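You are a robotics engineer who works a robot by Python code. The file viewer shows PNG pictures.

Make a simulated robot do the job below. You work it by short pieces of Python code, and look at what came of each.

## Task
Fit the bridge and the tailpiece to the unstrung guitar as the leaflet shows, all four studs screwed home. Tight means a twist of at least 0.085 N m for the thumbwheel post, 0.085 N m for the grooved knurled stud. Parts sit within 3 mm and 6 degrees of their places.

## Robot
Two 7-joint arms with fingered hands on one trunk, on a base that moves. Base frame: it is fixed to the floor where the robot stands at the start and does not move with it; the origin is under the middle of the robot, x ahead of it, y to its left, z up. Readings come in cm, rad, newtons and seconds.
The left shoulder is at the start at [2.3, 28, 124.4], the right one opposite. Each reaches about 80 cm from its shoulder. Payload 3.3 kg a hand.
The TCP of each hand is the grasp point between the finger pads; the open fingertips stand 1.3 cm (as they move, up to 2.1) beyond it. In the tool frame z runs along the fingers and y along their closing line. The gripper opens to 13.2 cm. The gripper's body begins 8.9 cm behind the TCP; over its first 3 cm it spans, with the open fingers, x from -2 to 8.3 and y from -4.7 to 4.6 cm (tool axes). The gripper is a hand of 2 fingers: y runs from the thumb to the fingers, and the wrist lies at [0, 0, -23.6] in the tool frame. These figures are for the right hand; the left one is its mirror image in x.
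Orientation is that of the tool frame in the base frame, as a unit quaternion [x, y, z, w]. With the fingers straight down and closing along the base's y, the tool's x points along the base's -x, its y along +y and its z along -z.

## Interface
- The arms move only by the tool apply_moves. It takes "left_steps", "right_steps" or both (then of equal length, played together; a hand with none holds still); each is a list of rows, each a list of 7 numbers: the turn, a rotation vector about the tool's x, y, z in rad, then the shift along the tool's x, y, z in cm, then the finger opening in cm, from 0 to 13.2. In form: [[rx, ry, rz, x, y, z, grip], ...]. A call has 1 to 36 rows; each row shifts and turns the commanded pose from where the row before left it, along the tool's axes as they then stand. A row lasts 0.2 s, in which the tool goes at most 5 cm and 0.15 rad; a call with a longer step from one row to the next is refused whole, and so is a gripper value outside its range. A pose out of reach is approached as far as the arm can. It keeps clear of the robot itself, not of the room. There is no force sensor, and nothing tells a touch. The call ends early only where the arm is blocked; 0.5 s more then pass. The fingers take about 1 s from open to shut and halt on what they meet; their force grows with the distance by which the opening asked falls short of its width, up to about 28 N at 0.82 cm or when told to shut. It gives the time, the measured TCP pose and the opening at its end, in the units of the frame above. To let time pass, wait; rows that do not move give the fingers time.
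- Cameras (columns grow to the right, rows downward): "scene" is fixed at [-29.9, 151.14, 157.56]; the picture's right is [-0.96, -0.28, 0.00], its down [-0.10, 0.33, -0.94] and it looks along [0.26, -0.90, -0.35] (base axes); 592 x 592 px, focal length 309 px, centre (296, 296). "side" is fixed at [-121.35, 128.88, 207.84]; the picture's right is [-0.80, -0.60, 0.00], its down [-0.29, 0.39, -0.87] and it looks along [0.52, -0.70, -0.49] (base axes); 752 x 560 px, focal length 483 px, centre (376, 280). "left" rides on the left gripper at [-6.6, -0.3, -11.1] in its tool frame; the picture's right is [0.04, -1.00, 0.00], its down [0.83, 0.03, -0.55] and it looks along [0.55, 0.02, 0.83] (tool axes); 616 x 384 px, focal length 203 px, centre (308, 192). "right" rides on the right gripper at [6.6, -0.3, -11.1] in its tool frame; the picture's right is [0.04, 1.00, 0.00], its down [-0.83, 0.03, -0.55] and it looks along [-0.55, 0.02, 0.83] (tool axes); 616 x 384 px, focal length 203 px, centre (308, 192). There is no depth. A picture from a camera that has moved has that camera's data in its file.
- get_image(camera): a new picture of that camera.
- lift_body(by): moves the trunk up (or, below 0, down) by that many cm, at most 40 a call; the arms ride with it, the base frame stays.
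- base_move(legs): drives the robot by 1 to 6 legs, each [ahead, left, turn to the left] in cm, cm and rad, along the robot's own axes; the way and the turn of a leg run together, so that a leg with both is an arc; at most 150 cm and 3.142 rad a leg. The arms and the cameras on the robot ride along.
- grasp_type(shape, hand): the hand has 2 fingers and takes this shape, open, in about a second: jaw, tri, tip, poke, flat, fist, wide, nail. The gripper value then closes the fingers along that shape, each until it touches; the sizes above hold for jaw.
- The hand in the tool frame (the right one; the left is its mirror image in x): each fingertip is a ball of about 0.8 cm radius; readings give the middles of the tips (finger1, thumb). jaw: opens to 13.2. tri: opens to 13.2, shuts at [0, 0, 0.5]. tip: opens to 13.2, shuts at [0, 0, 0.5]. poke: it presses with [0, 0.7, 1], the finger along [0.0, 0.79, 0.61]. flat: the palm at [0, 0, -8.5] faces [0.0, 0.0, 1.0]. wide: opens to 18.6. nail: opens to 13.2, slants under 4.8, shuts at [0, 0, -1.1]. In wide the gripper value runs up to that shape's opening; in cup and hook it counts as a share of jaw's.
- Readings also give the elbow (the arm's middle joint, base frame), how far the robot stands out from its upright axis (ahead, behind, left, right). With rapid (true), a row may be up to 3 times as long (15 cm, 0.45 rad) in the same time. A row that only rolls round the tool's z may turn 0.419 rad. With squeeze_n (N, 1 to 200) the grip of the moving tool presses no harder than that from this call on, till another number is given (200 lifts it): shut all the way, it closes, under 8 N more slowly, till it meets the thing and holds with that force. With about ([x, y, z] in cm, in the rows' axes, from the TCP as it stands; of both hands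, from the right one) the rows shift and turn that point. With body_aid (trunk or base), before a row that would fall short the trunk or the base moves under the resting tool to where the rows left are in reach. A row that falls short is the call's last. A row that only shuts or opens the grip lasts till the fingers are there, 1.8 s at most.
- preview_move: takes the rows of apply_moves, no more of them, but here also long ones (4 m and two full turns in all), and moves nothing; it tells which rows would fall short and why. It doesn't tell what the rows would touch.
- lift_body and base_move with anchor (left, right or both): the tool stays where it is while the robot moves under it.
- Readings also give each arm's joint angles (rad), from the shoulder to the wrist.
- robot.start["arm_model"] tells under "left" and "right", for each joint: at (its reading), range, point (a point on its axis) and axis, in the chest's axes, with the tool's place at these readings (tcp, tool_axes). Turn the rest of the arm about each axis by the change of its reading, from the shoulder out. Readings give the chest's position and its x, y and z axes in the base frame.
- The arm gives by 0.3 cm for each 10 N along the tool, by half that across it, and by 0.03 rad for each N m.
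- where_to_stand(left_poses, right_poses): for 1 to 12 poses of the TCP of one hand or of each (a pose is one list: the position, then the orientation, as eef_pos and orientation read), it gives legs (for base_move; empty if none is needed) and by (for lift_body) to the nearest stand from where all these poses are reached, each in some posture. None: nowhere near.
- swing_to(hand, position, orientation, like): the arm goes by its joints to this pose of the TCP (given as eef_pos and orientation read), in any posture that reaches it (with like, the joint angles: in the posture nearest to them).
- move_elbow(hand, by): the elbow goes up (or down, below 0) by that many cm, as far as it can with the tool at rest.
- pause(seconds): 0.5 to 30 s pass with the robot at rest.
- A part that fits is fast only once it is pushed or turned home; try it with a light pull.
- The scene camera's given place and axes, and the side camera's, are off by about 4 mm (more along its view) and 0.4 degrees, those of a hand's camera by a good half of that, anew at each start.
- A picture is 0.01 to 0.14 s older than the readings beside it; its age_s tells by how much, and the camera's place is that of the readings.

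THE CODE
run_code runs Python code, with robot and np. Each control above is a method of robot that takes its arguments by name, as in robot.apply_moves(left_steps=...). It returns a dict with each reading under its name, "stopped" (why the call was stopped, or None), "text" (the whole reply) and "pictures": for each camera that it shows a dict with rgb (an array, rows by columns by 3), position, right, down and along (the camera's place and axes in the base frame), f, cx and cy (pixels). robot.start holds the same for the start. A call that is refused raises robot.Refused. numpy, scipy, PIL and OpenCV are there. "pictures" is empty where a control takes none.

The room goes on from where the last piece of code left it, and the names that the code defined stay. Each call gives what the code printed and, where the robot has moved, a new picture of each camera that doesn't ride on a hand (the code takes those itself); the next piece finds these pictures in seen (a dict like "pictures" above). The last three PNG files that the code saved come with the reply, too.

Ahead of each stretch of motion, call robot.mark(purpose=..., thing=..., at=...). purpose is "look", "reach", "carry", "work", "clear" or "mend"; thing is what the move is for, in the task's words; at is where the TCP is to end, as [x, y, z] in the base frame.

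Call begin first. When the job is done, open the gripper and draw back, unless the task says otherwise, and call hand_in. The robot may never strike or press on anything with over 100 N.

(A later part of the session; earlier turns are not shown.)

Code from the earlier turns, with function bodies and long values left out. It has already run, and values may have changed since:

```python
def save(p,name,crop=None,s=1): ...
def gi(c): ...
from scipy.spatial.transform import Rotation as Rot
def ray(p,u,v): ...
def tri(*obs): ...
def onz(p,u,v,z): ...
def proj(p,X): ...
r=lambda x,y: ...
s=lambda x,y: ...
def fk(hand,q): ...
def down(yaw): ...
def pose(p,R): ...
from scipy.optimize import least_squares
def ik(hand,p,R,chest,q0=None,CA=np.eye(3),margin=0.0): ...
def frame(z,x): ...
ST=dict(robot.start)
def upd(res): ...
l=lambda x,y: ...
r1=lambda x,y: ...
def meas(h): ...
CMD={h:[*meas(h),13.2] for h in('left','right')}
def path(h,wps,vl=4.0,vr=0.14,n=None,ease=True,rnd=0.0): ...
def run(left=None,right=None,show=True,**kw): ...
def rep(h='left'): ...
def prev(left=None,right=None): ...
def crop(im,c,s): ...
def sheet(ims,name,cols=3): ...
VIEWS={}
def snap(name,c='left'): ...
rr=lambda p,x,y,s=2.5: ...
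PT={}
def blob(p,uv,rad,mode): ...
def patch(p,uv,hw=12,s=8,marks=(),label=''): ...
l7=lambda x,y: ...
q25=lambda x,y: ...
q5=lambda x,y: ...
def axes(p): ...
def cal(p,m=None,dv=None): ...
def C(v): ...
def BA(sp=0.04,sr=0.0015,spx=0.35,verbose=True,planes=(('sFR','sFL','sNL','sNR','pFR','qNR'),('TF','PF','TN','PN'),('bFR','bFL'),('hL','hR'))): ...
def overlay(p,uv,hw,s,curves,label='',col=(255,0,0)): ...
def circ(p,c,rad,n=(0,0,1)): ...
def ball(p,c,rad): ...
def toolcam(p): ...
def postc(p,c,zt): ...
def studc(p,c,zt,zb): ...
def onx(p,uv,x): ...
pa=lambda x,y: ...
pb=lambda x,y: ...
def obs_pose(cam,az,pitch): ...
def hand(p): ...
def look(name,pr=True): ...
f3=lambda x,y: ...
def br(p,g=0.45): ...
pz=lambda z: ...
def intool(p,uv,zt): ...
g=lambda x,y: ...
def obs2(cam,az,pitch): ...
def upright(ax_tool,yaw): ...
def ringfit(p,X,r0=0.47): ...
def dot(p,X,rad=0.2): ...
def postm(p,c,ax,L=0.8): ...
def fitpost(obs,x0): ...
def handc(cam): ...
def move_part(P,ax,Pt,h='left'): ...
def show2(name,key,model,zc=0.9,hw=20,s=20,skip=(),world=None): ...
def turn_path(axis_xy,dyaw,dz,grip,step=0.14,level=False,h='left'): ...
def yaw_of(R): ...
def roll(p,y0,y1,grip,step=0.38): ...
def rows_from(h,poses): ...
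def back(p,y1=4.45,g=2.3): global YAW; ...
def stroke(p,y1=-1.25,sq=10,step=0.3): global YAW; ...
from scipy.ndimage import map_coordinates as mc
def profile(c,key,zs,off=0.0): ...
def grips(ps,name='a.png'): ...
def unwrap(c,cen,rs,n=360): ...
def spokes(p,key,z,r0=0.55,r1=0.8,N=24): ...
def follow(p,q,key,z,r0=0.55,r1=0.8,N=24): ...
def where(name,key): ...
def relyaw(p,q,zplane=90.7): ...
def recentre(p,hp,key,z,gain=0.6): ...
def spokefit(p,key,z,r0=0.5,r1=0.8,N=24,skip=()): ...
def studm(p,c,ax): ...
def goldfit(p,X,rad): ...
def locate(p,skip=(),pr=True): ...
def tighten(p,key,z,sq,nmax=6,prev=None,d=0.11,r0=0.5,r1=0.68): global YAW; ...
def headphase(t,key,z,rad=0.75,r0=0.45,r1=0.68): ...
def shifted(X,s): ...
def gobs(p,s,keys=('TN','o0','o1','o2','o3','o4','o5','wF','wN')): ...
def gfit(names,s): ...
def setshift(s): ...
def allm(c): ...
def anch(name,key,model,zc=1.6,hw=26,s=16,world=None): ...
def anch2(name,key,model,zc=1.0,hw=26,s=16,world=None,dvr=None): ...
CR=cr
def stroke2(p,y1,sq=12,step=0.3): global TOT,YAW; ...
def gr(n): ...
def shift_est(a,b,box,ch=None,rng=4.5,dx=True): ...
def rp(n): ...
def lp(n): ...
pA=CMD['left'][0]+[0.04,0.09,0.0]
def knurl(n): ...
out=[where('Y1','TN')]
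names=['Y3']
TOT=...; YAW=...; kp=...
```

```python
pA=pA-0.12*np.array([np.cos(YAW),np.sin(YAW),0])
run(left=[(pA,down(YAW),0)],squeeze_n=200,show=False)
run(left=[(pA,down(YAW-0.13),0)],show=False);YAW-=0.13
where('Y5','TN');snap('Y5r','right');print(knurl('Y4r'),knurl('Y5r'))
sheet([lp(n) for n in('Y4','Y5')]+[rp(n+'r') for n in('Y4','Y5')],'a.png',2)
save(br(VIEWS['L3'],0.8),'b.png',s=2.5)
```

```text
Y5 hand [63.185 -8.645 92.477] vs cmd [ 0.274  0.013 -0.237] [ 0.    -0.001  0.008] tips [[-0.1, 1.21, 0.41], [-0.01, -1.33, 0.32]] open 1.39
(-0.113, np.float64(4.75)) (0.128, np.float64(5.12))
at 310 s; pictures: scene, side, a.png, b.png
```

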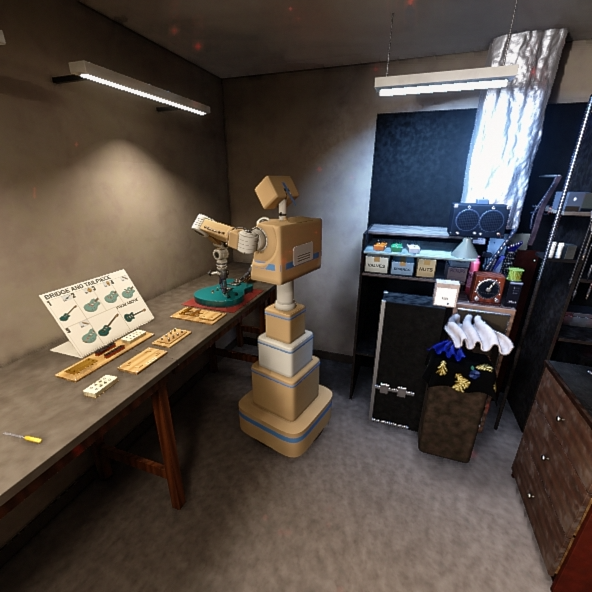

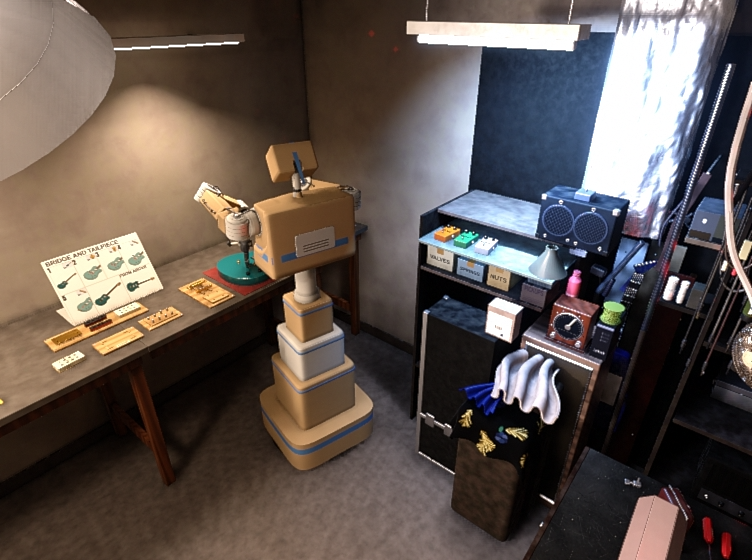

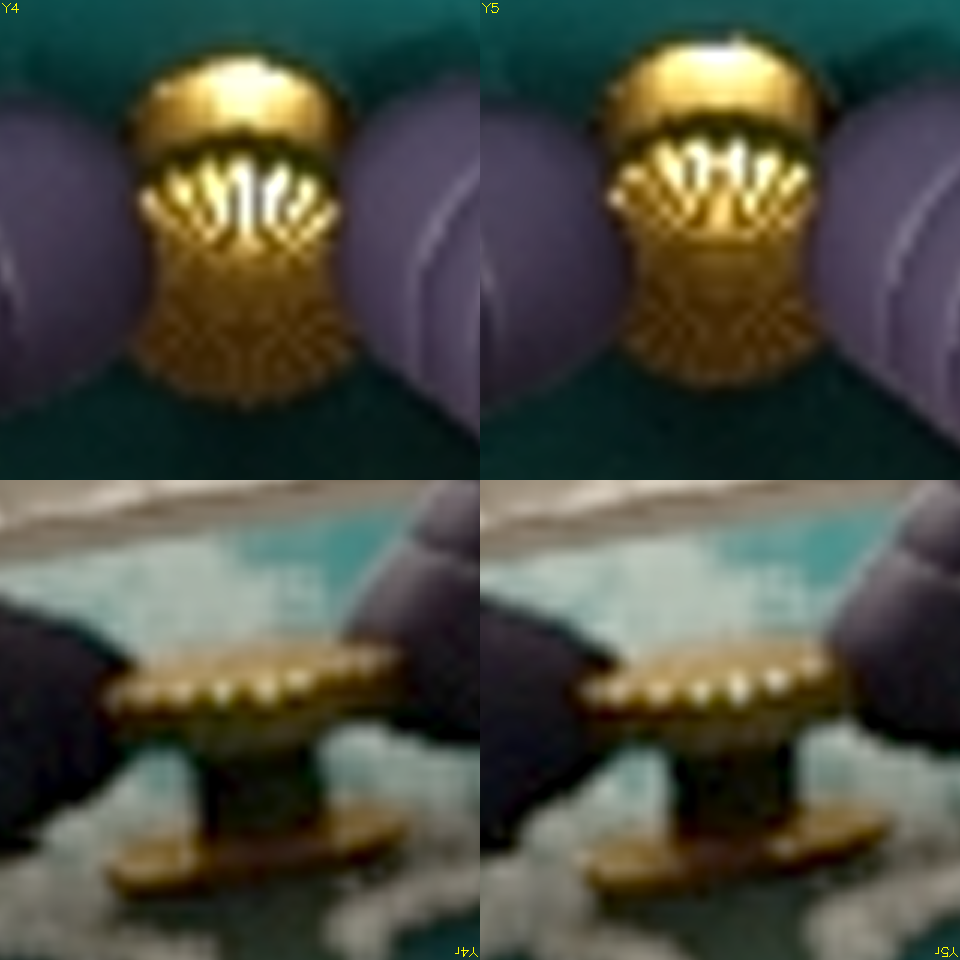

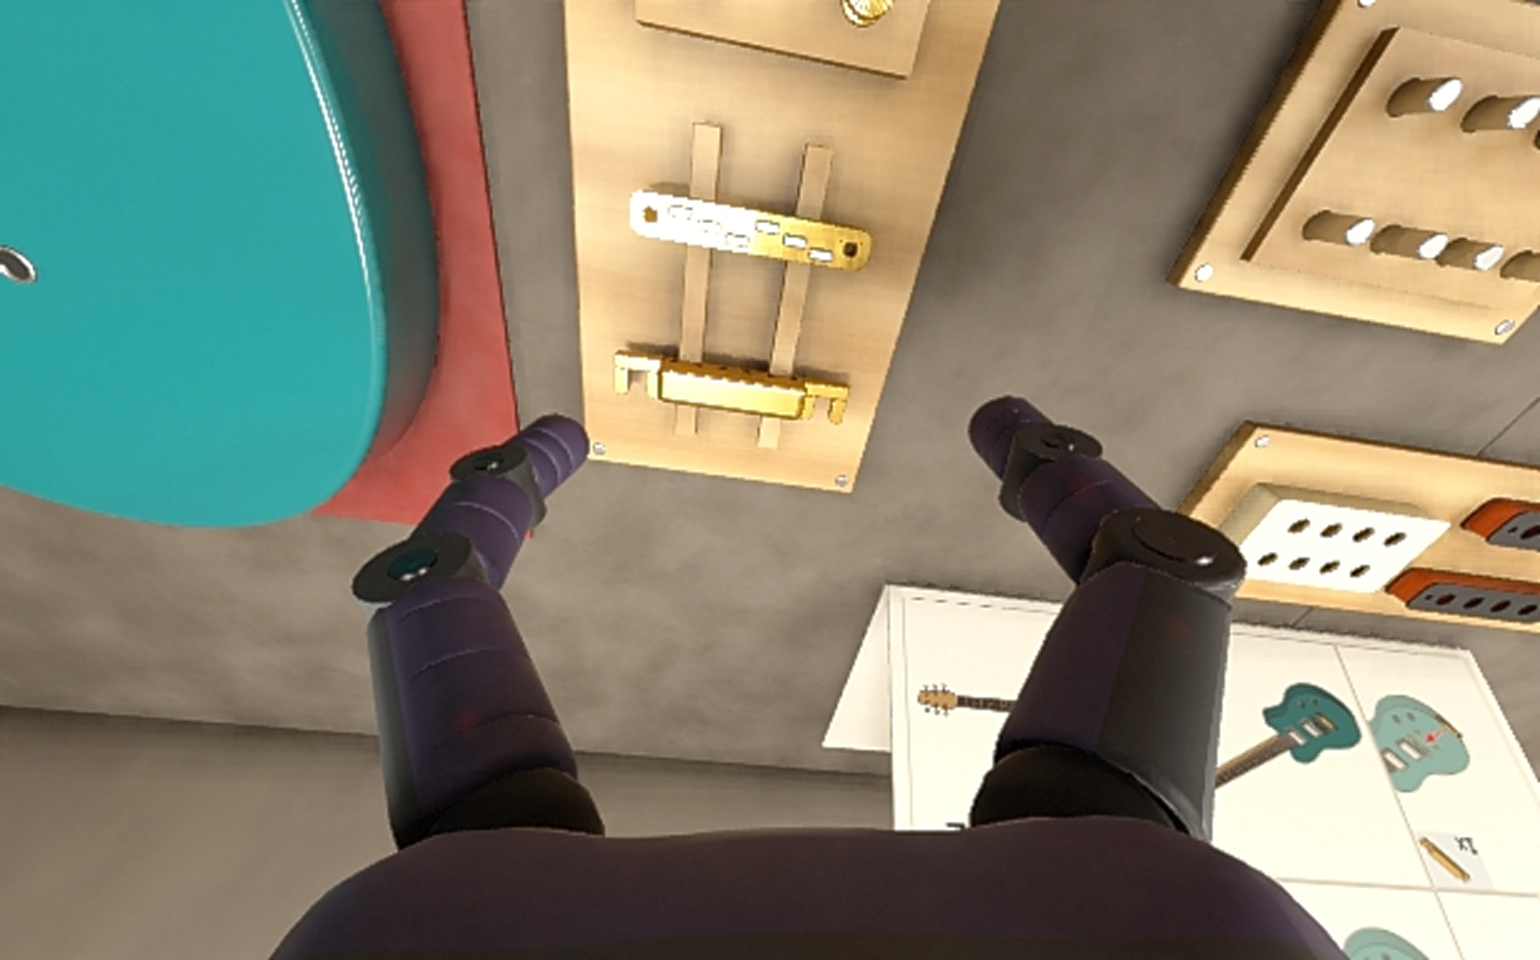

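```python
Bc=(PT['hL']+PT['hR'])/2
ims=[]
for n in('L3','L4','L9','M0','M1','X0','L5','X3'):
    c=C(n);u=proj(c,Bc+[2.5,0,0]).round();ims.append(patch(br(c,0.9),u,60,4,label=n+str(u)))
sheet(ims,'a.png',4)
save(np.rot90(br(VIEWS['X14r'],0.5)['rgb'],2),'b.png',crop=(0,120,220,280),s=7)
```

```text
at 310 s; pictures: a.png, b.png
```

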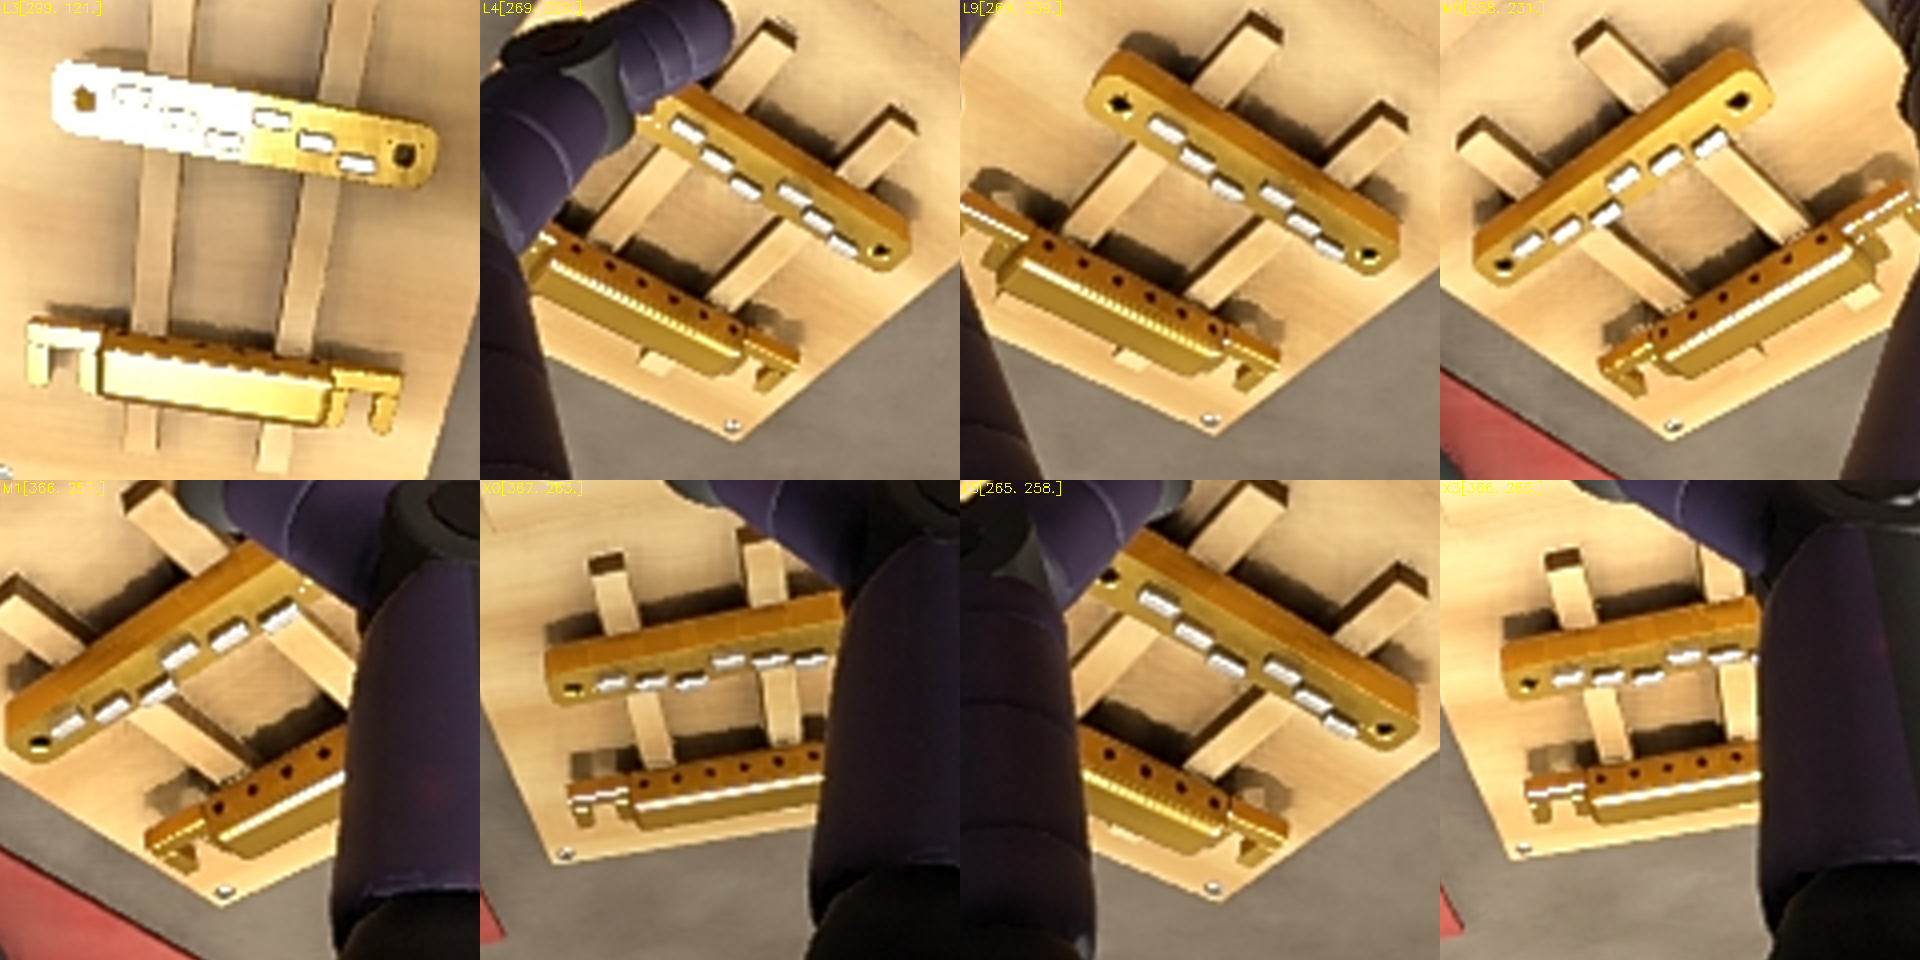

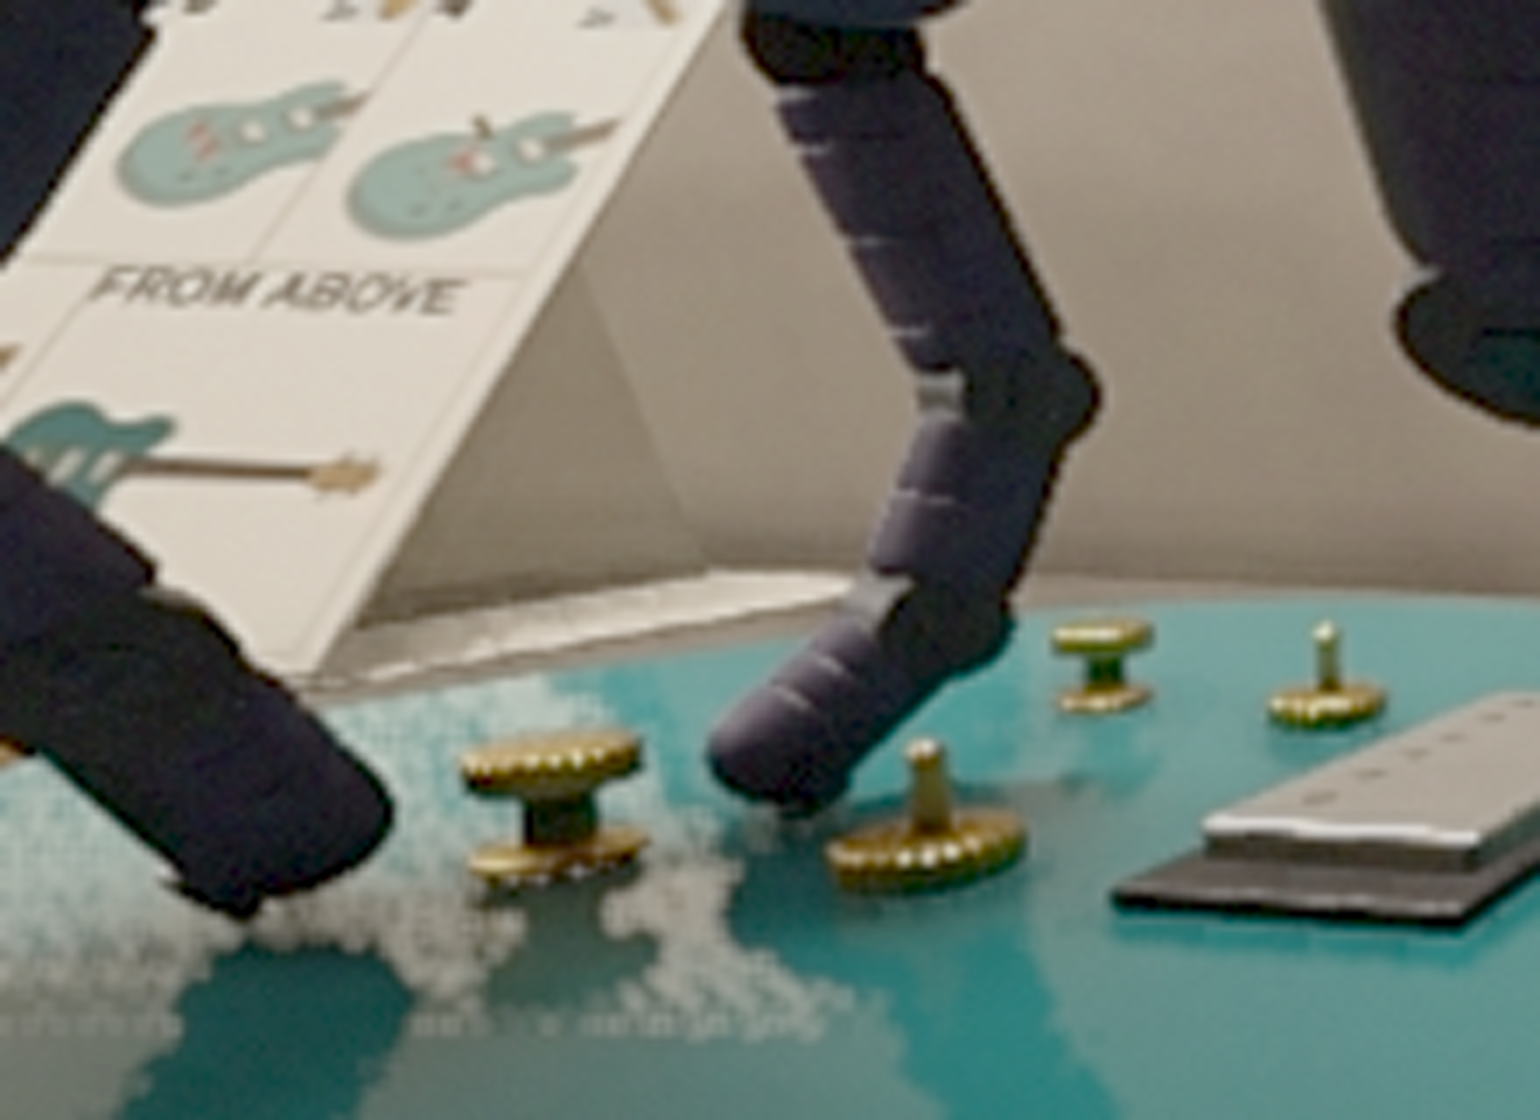

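```python
cX={**CR,'rgb':VIEWS['X14r']['rgb']};hp14,hR14=handc(locate(VIEWS['X14'],skip=['TN'],pr=False))
def prof(X,Y):
    o,d=ray(cX,616-X/7,384-(120+Y/7));o=hR14.inv().apply(o-hp14);d=hR14.inv().apply(d);return (o-d*o[0]/d[0])[1:]
for P_ in[(392,815),(360,868),(300,892),(248,918),(165,882),(35,750),(340,765),(708,765),(740,795),(805,815),(845,790),(950,675),(1005,640),(1098,395)]: print(P_,prof(*P_))
ub=(PT['hL']-PT['hR'])*[1,1,0];ub/=np.linalg.norm(ub);print(np.arctan2(ub[1],ub[0]))
def boxl(c,cen,R,lo,hi):
    P=lambda i,j,k:proj(c,cen+R.apply([(lo[0],hi[0])[i],(lo[1],hi[1])[j],(lo[2],hi[2])[k]]))
    return [[P(0,0,k),P(1,0,k),P(1,1,k),P(0,1,k),P(0,0,k)] for k in(0,1)]+[[P(i,j,0),P(i,j,1)] for i in(0,1) for j in(0,1)]
BD=dict(L=4.45,W=0.75,H=1.0)
def bridgem(c,cen,R):
    return boxl(c,cen,R,[-BD['L'],-BD['W'],-BD['H']],[BD['L'],BD['W'],0])+[circ(c,cen+R.apply([s*3.69,0,0]),0.25,R.apply([0,0,1])) for s in(-1,1)]
Rb=Rot.from_euler('z',np.arctan2(ub[1],ub[0]))
sheet([overlay(br(C(n),0.9),proj(C(n),Bc).round(),55,8,bridgem(C(n),Bc,Rb),label=n)[140:740] for n in('L3','L9','M0','X0')],'a.png',2)
```

```text
(392, 815) [-1.243  0.618]
(360, 868) [-1.51   1.168]
(300, 892) [-1.936  1.315]
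(248, 918) [-2.296  1.496]
(165, 882) [-2.783  0.935]
(35, 750) [-3.43  -0.648]
(340, 765) [-1.566 -0.049]
(708, 765) [1.351 0.646]
(740, 795) [1.626 1.119]
(805, 815) [2.242 1.558]
(845, 790) [2.668 1.315]
(950, 675) [ 3.896 -0.084]
(1005, 640) [ 4.566 -0.491]
(1098, 395) [ 5.902 -4.091]
1.5232636550963812
at 310 s; pictures: a.png
```

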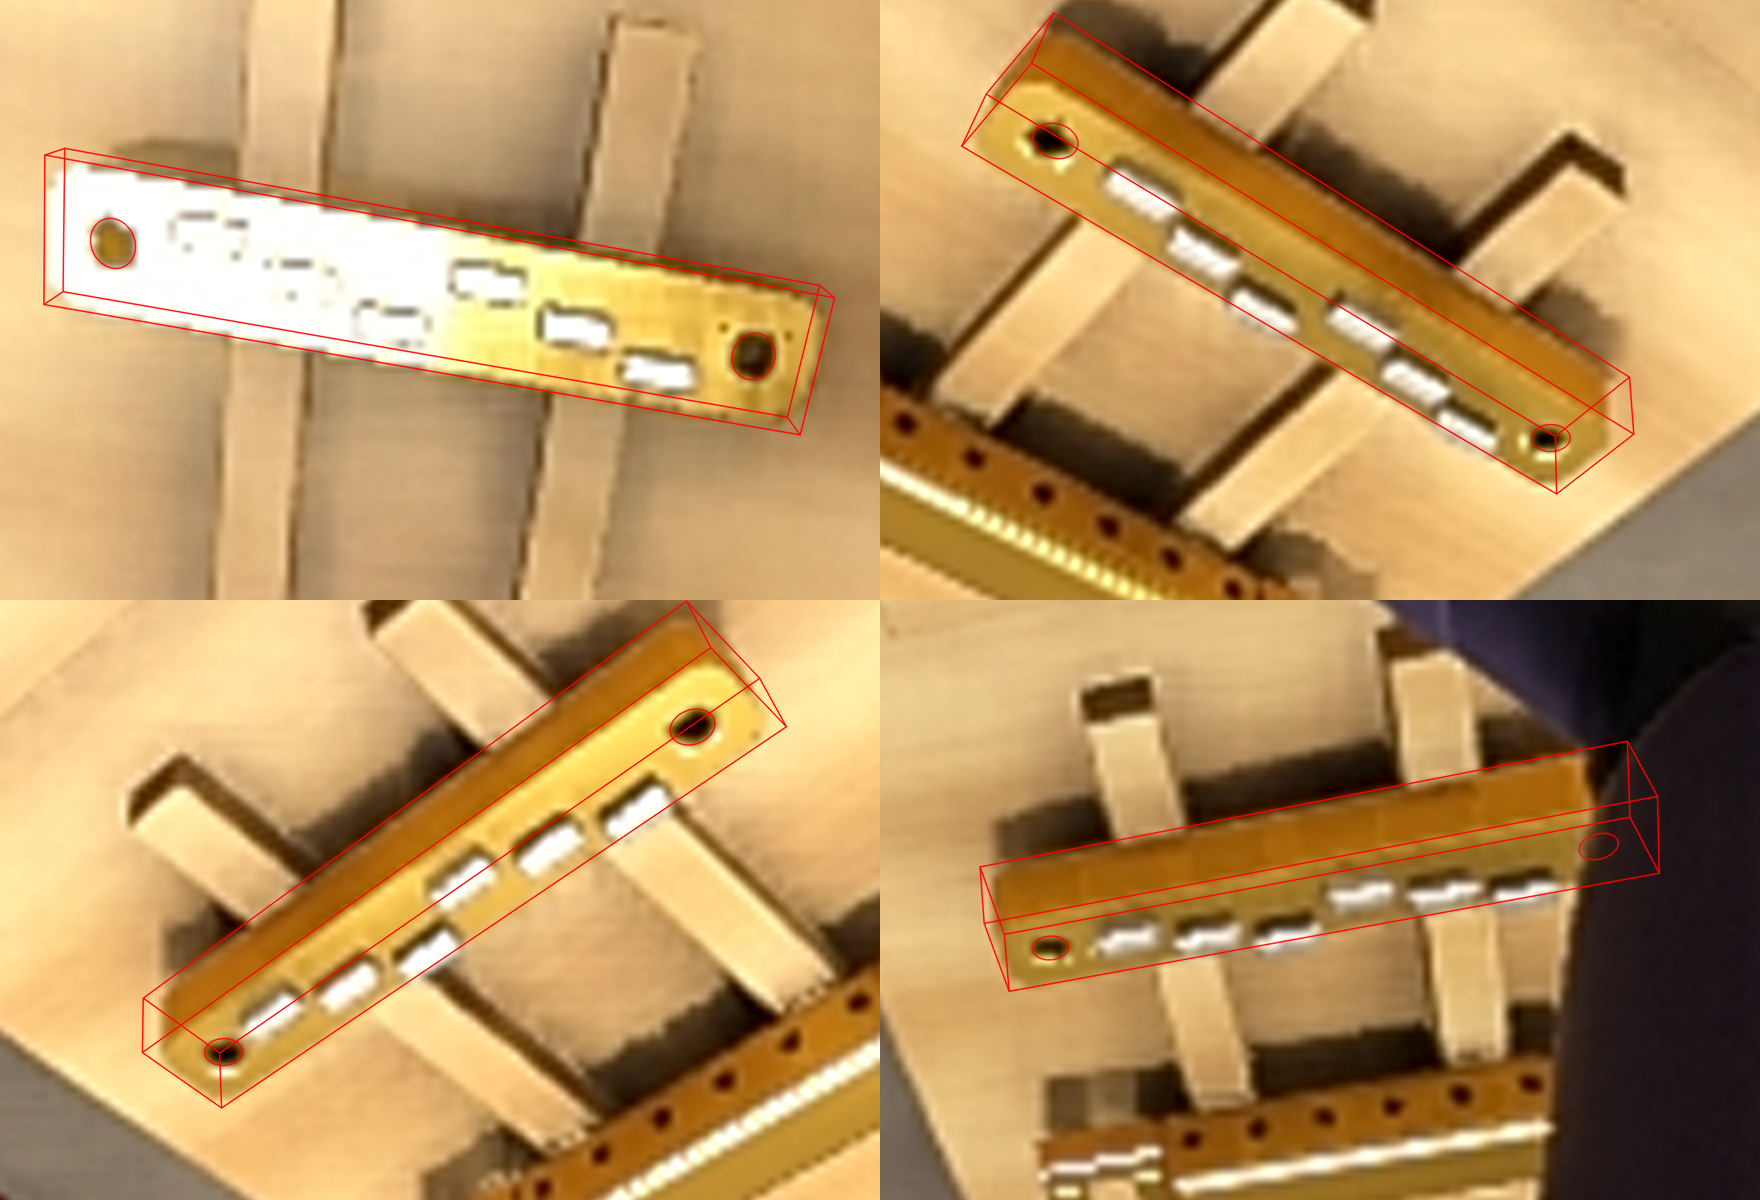

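```python
BD.update(L=4.4,W=0.7)
robot.mark(purpose='clear',thing='second grooved knurled stud',at=[63.2,-8.6,95.5])
p0=CMD['left'][0].copy()
run(left=[(p0,down(YAW),2.7)],show=False)
robot.mark(purpose='reach',thing='bridge',at=[float(Bc[0]),float(Bc[1]),89.0])
YB=1.523
hov=np.array([Bc[0]-0.15,Bc[1]+0.1,92.2])
pth=path('left',[(p0+[0,0,2.2],down(YAW),2.8,1.6),(p0+[0.3,2.5,3.3],down(YAW+0.1),3.0),(hov+[-0.3,-3.5,3.0],down(YB-0.08),3.0),(hov,down(YB),3.0,2.5)],vl=4.0,vr=0.14,rnd=0.7)
prev(left=pth);run(left=pth);YAW=YB
p=look('B0');snap('B0r','right');c=cal(p)
save(br(p,0.8),'b.png',s=2.5)
sheet([overlay(br(c,0.9),proj(c,Bc).round(),60,9,bridgem(c,Bc,Rb))],'a.png')
```

```text
10 rows: every row is in reach
left fingertips at the last pose, as now bent (base frame): [[65.1, 15.9, 91.3], [69.3, 15.7, 91.4]]
left t 314.0 pos [67.26 15.75 91.88] err [ 0.162 -0.112 -0.32 ] roterr [-0.006 -0.006 -0.   ] open 2.9 q [1.758, 0.991, -2.14, 1.916, -1.138, -0.051, -0.431]
B0 hand [67.233 15.76  91.848] vs cmd [ 0.135 -0.102 -0.352] [-0.006 -0.006 -0.001] tips [[0.0, 2.31, 0.64], [0.03, -2.39, 0.53]]
at 314 s; pictures: scene, side, b.png, a.png
```

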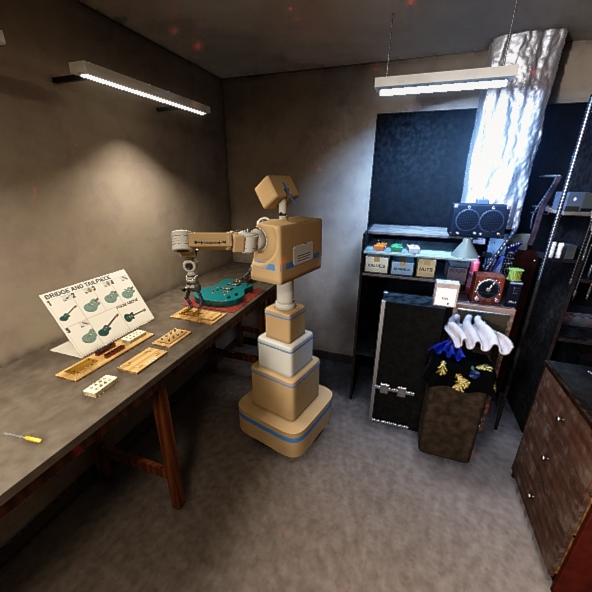

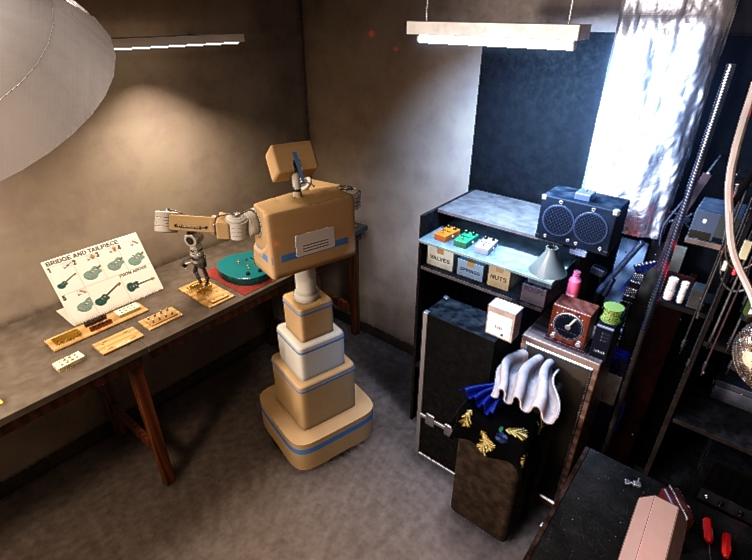

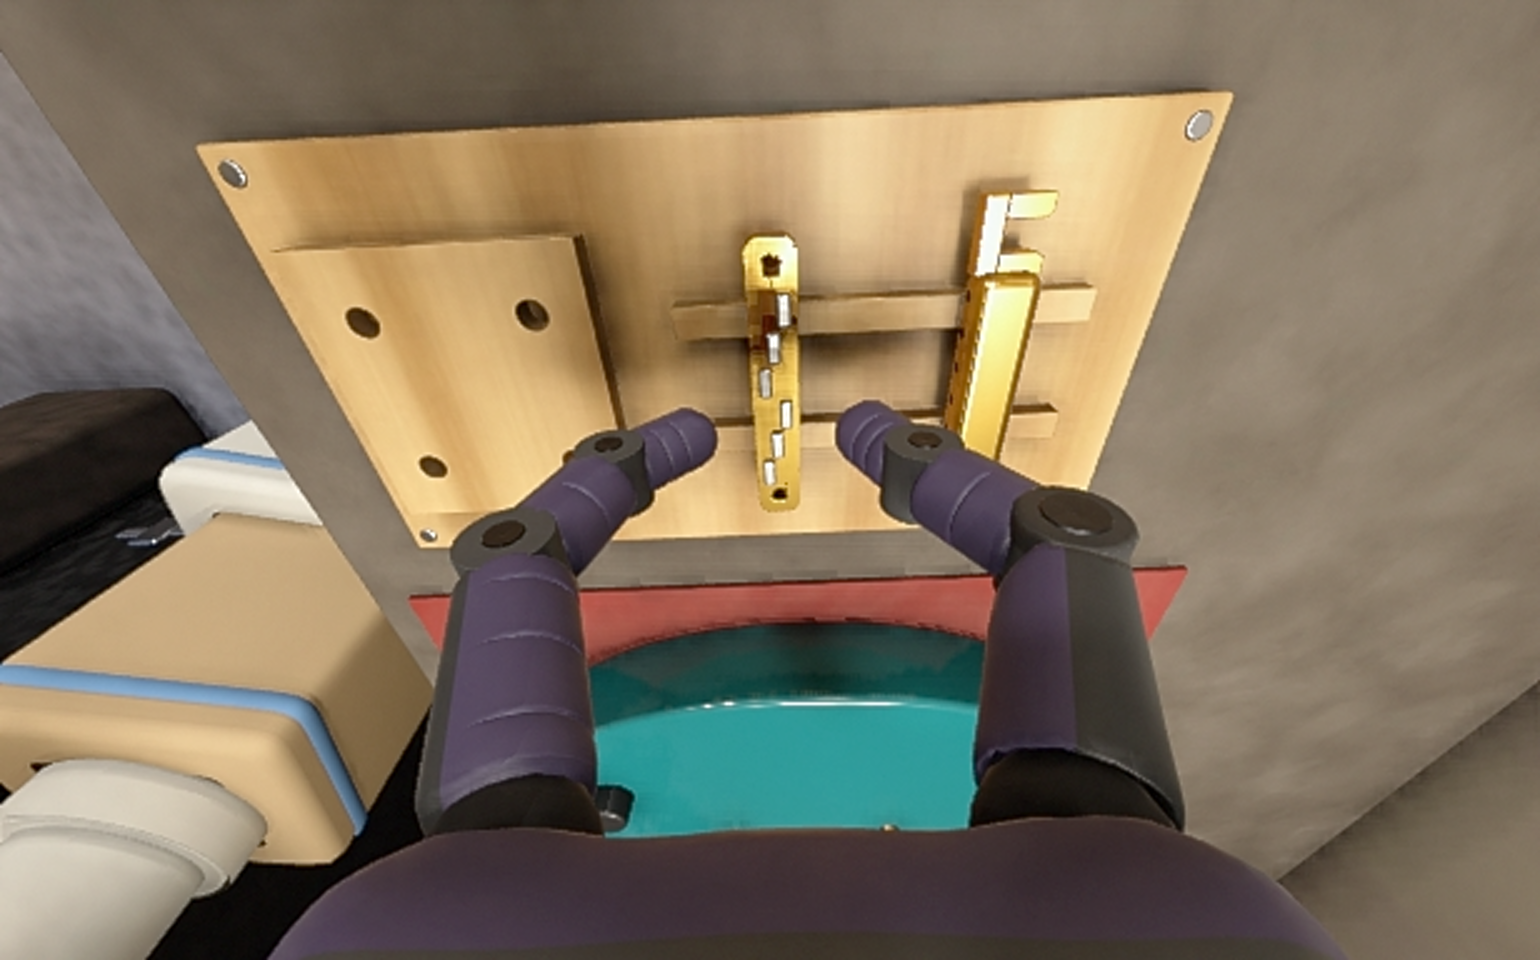

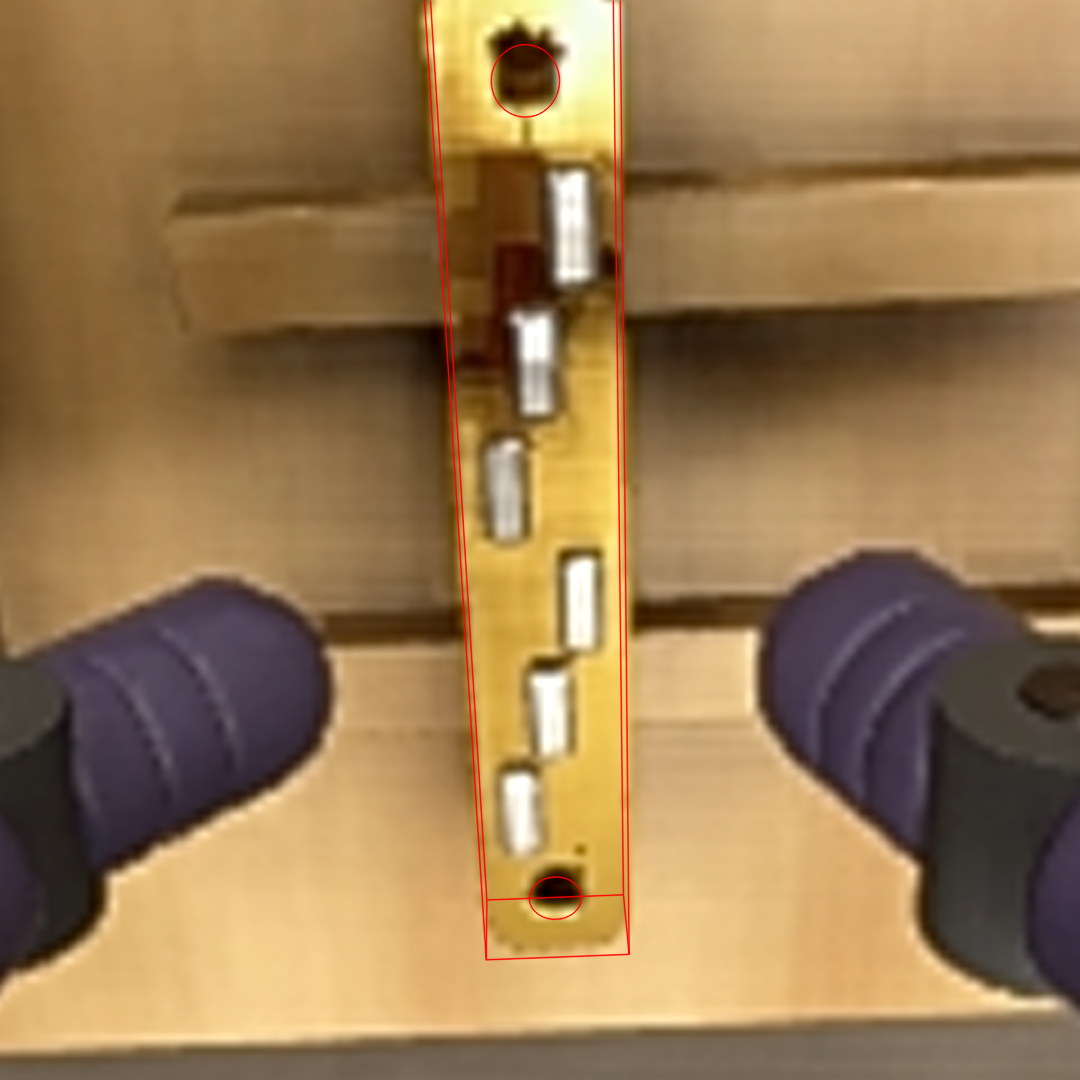

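```python
def tloc(p,keys=('sFR','sFL','sNL','sNR'),pr=True):
    c=cal(p);obs=[]
    for k in keys:
        u=proj(c,PT[k])
        if not(10<u[0]<606 and 10<u[1]<325): continue
        rad=0.5*203/((PT[k]-c['position'])@c['along'])+1.2
        px=p['rgb'][int(u[1]),int(u[0])].astype(float)
        if px.mean()<90: continue
        uv=blob(p,u,rad,'wood')
        if uv is not None and np.linalg.norm(uv-u)<3.5: obs.append((k,uv))
    def f(dv):
        q=cal(p,dv=dv);return np.concatenate([(proj(q,PT[k])-uv)/0.25 for k,uv in obs]+[dv/np.array([.1]*3+[.0015]*3)])
    s_=least_squares(f,np.zeros(6),loss='cauchy',f_scale=1.5)
    if pr: print(' tray',s_.x[:3],[(o[0],(s_.fun[2*i:2*i+2]*0.25).round(1)) for i,o in enumerate(obs)])
    return cal(p,dv=s_.x)
cB=tloc(VIEWS['B0']);hp,hR=handc(cB);print('hand',hp,hp-CMD['left'][0],'bridge in tool',hR.inv().apply(Bc-hp))
TD=dict(L=4.95,W=0.9,E=0.55,BL=2.95,BW=0.9,H=1.3,S0=3.6,S1=4.55,SB=-0.2)
def tailm(c,cen,R,D=None):
    """origin: middle of the underside; x along it, +y toward the slots' mouths"""
    D=D or TD;o=[]
    half=[(0,-D['W']),(D['L'],-D['W']),(D['L'],D['W']),(D['S1'],D['W']),(D['S1'],D['SB']),(D['S0'],D['SB']),(D['S0'],D['W']),(0,D['W'])]
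    for z in(D.get('Z0',0),D.get('Z0',0)+D['E']):
        for s in(-1,1): o.append([proj(c,cen+R.apply([s*x,y,z])) for x,y in half])
    return o+boxl(c,cen,R,[-D['BL'],-D['BW'],0],[D['BL'],D['BW'],D['H']])
Rt=Rot.from_euler('z',YB-np.pi)
Tc=onz(cB,*(np.array([990,370])/2.5),88.3)
a=onz(C('L3'),620/2.5,352/2.5,88.27);b=onz(C('L3'),848/2.5,388/2.5,88.27);print(a,b,np.linalg.norm(a-b))
Tc=(a+b)/2+Rt.apply([0,0.9,0]);Tc[2]=87.72;print(Tc)
def tsheet(vs,s=9,hw=55):
    sheet([overlay(br(c,0.9),proj(c,Tc+[0,0,.5]).round(),hw,s,tailm(c,Tc,Rt),label=n+str(proj(c,Tc+[0,0,.5]).round())) for n,c in vs],'a.png',2)
TV=[('B0',cB),('L3',C('L3')),('L9',C('L9')),('M0',tloc(VIEWS['M0']))]
tsheet(TV)
```

```text
tray [-0.001 -0.08   0.002] [('sFL', array([0., 0.]))]
hand [67.232 15.678 91.852] [ 0.134 -0.184 -0.348] bridge in tool [-0.104  0.007  3.134]
[72.488 10.621 88.27 ] [73.03  20.534 88.27 ] 9.928100319693531
[73.658 15.535 87.72 ]
 tray [-0.054  0.019 -0.243] [('sNL', array([-0.,  0.])), ('sNR', array([ 0. , -0.1]))]
at 314 s; pictures: a.png
```

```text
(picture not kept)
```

```python
c=cal(VIEWS['B0']);ims=[]
for k in('sNL','sFL','sNR','hL','hR','bFL'):
    u=proj(c,PT[k]);ims.append(patch(c,u.round(),10,16,marks=[u],label=k+str(u.round())))
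    print(k,u,blob(VIEWS['B0'],u,{'sNL':7,'sFL':7,'sNR':4.5}.get(k,4),'wood'))
sheet(ims,'a.png',6)
```

```text
sNL [93.819 70.962] [93.369 69.581]
sFL [479.073  51.804] [479.525  50.188]
sNR [172.108 215.084] [171.625 214.273]
hL [308.384 108.108] [309.288 105.295]
hR [311.729 198.871] [311.925 197.768]
bFL [228.829  97.86 ] [232.407  99.194]
at 314 s; pictures: a.png
```

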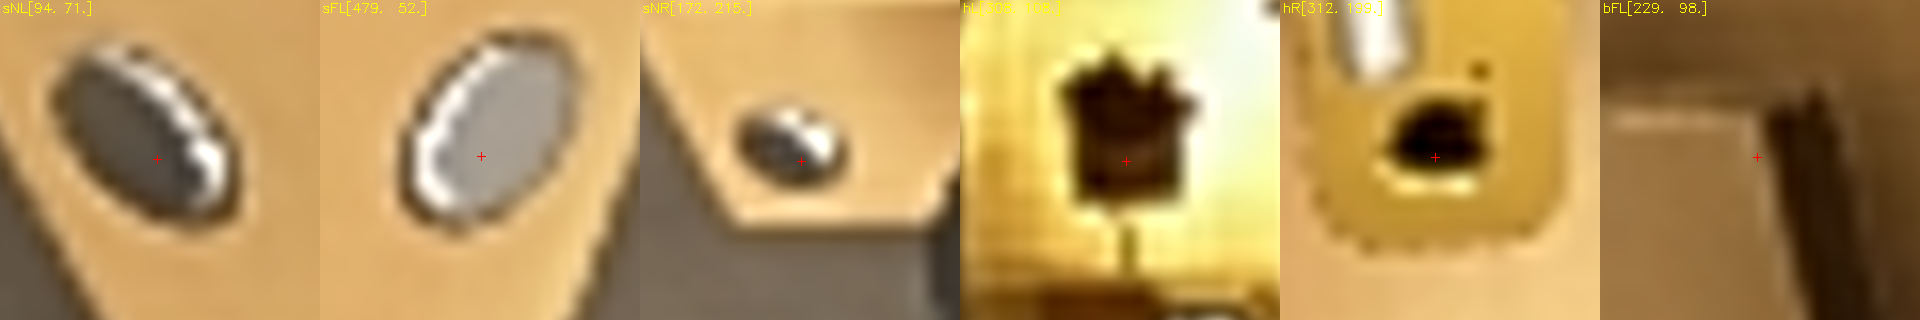

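```python
def tloc(p,keys=('sFR','sFL','sNL','sNR'),pr=True):
    c=cal(p);obs=[]
    for k in keys:
        u=proj(c,PT[k])
        if not(10<u[0]<606 and 10<u[1]<325): continue
        rad=0.5*203/((PT[k]-c['position'])@c['along'])+1.2
        ring=np.array(circ(c,PT[k],0.75)).astype(int).clip(0,[615,383]);px=p['rgb'][ring[:,1],ring[:,0]].astype(float)
        if np.mean(px[:,0]-px[:,2]>30)<0.8: continue
        uv=blob(p,u,rad,'wood')
        if uv is not None and np.linalg.norm(uv-u)<3.5: obs.append((k,uv))
    def f(dv):
        q=cal(p,dv=dv);return np.concatenate([(proj(q,PT[k])-uv)/0.25 for k,uv in obs]+[dv/np.array([.1]*3+[.0015]*3)])
    s_=least_squares(f,np.zeros(6),loss='cauchy',f_scale=1.5)
    if pr: print(' tray',s_.x[:3],[(o[0],(s_.fun[2*i:2*i+2]*0.25).round(1)) for i,o in enumerate(obs)])
    return cal(p,dv=s_.x)
cB=tloc(VIEWS['B0']);hp,hR=handc(cB);print('hand',hp,hp-CMD['left'][0],'bridge in tool',hR.inv().apply(Bc-hp))
BD['W']=0.74
g0=CMD['left'][0]+(np.array([Bc[0],Bc[1],89.0])-hp)
lev=Rot.from_rotvec([0.005,0.005,0]);RB=lev*down(YB)
run(left=path('left',[(g0+[0,0,1.3],RB,2.8),(g0,RB,2.5)],vl=1.2))
p=look('B1');c=tloc(p);hp,hR=handc(c);print('hand',hp,'bridge in tool',hR.inv().apply(Bc-hp))
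sheet([overlay(br(c,0.9),proj(c,Bc).round()-[0,5],70,8,bridgem(c,Bc,Rb)+[proj(c,hp+hR.apply([0,0,0.28]))])],'a.png')
```

```text
tray [-0.005 -0.077  0.008] [('sFL', array([0., 0.])), ('sNL', array([-0., -0.]))]
hand [67.227 15.681 91.858] [ 0.128 -0.181 -0.342] bridge in tool [-0.102  0.001  3.14 ]
left t 315.3 pos [67.23 15.8  89.07] err [ 0.11  -0.143 -0.272] roterr [-0.004 -0.006  0.001] open 2.49 q [1.674, 0.962, -2.15, 1.859, -1.075, -0.091, -0.459]
B1 hand [67.117 15.815 89.055] vs cmd [-0.003 -0.128 -0.287] [-0.003 -0.006 -0.002] tips [[0.01, 2.03, 0.51], [0.03, -2.09, 0.57]]
 tray [ 0.043 -0.109  0.04 ] [('sFL', array([0., 0.]))]
hand [67.162 15.704 89.096] bridge in tool [-0.062 -0.083  0.379]
at 315 s; pictures: scene, side, a.png
```

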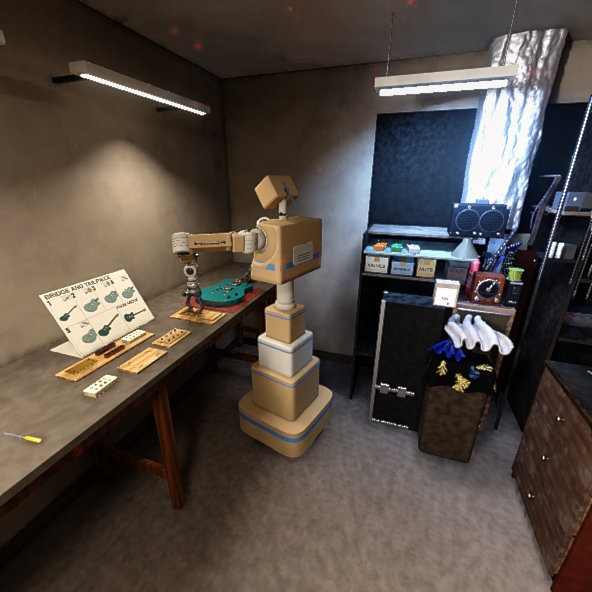

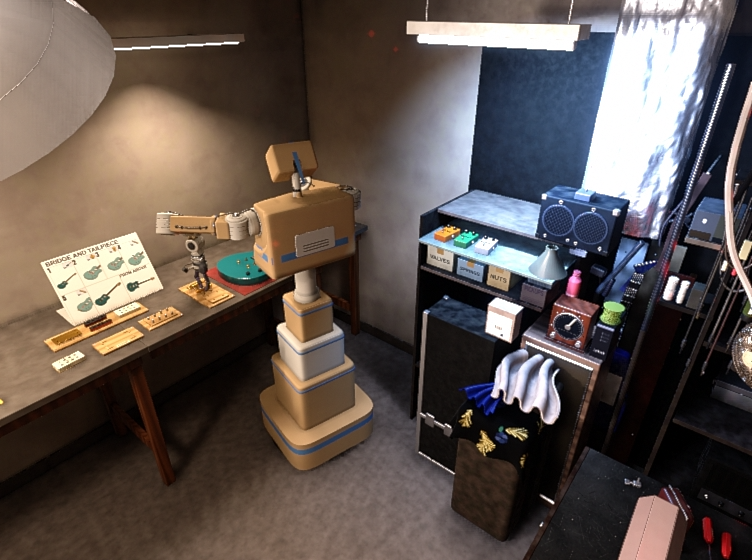

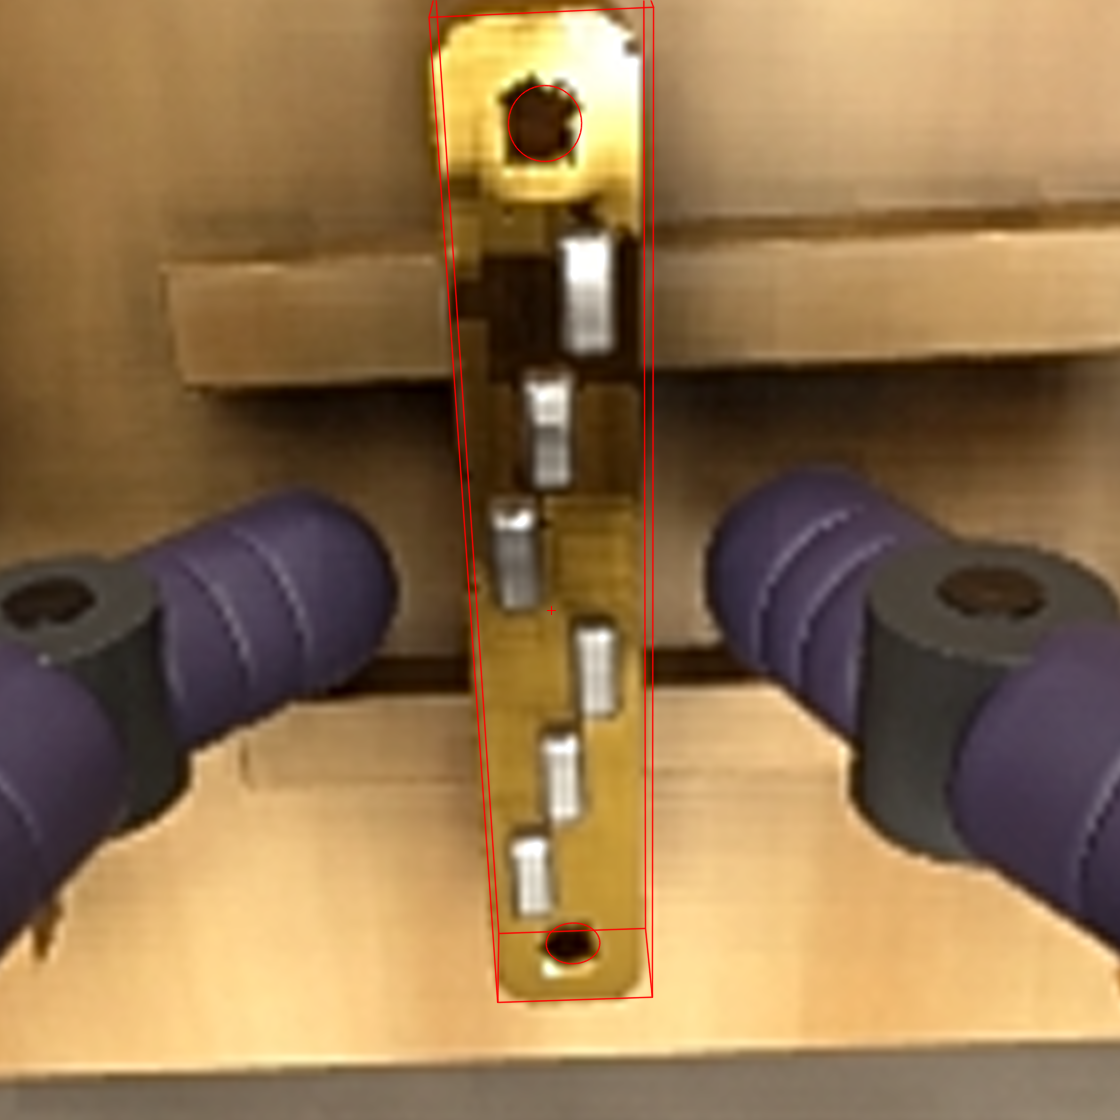

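```python
BD['W']=0.71
g1=g0+[0.03,0.02,-0.15]
run(left=[(g1,RB,2.0)],show=False)
run(left=[(g1,RB,0)],squeeze_n=15)
p2=look('B2')
robot.mark(purpose='carry',thing='bridge',at=[67.0,-13.4,92.5])
if 0.8<ST['left_opening']<1.6:
    run(left=path('left',[(g1+[0,0,2.6],RB,0)],vl=0.9))
p3=look('B3')
t=toolcam(p3)
bt=np.array([0,-0.03,0.2]);Rbt=down(YB).inv()*Rb
sheet([overlay(br(toolcam(q),0.9),np.array([311,175]),70,7,bridgem(t,bt,Rbt)) for q in(p2,p3)],'a.png')
```

```text
left t 317.1 pos [67.22 15.99 88.88] err [ 0.07   0.027 -0.312] roterr [-0.004 -0.006  0.001] open 1.11 q [1.67, 0.962, -2.152, 1.854, -1.072, -0.091, -0.464]
B2 hand [67.22  15.939 88.83 ] vs cmd [ 0.07  -0.024 -0.362] [-0.005 -0.007 -0.002] tips [[0.02, 1.31, 0.51], [-0.06, -1.12, 0.4]]
left t 318.2 pos [67.29 15.96 91.49] err [ 0.14  -0.003 -0.302] roterr [-0.005 -0.005  0.001] open 1.11 q [1.738, 0.988, -2.128, 1.904, -1.143, -0.058, -0.438]
B3 hand [67.224 15.911 91.518] vs cmd [ 0.074 -0.052 -0.274] [-0.005 -0.008 -0.002] tips [[0.02, 1.31, 0.51], [-0.06, -1.12, 0.4]]
at 318 s; pictures: scene, side, a.png
```

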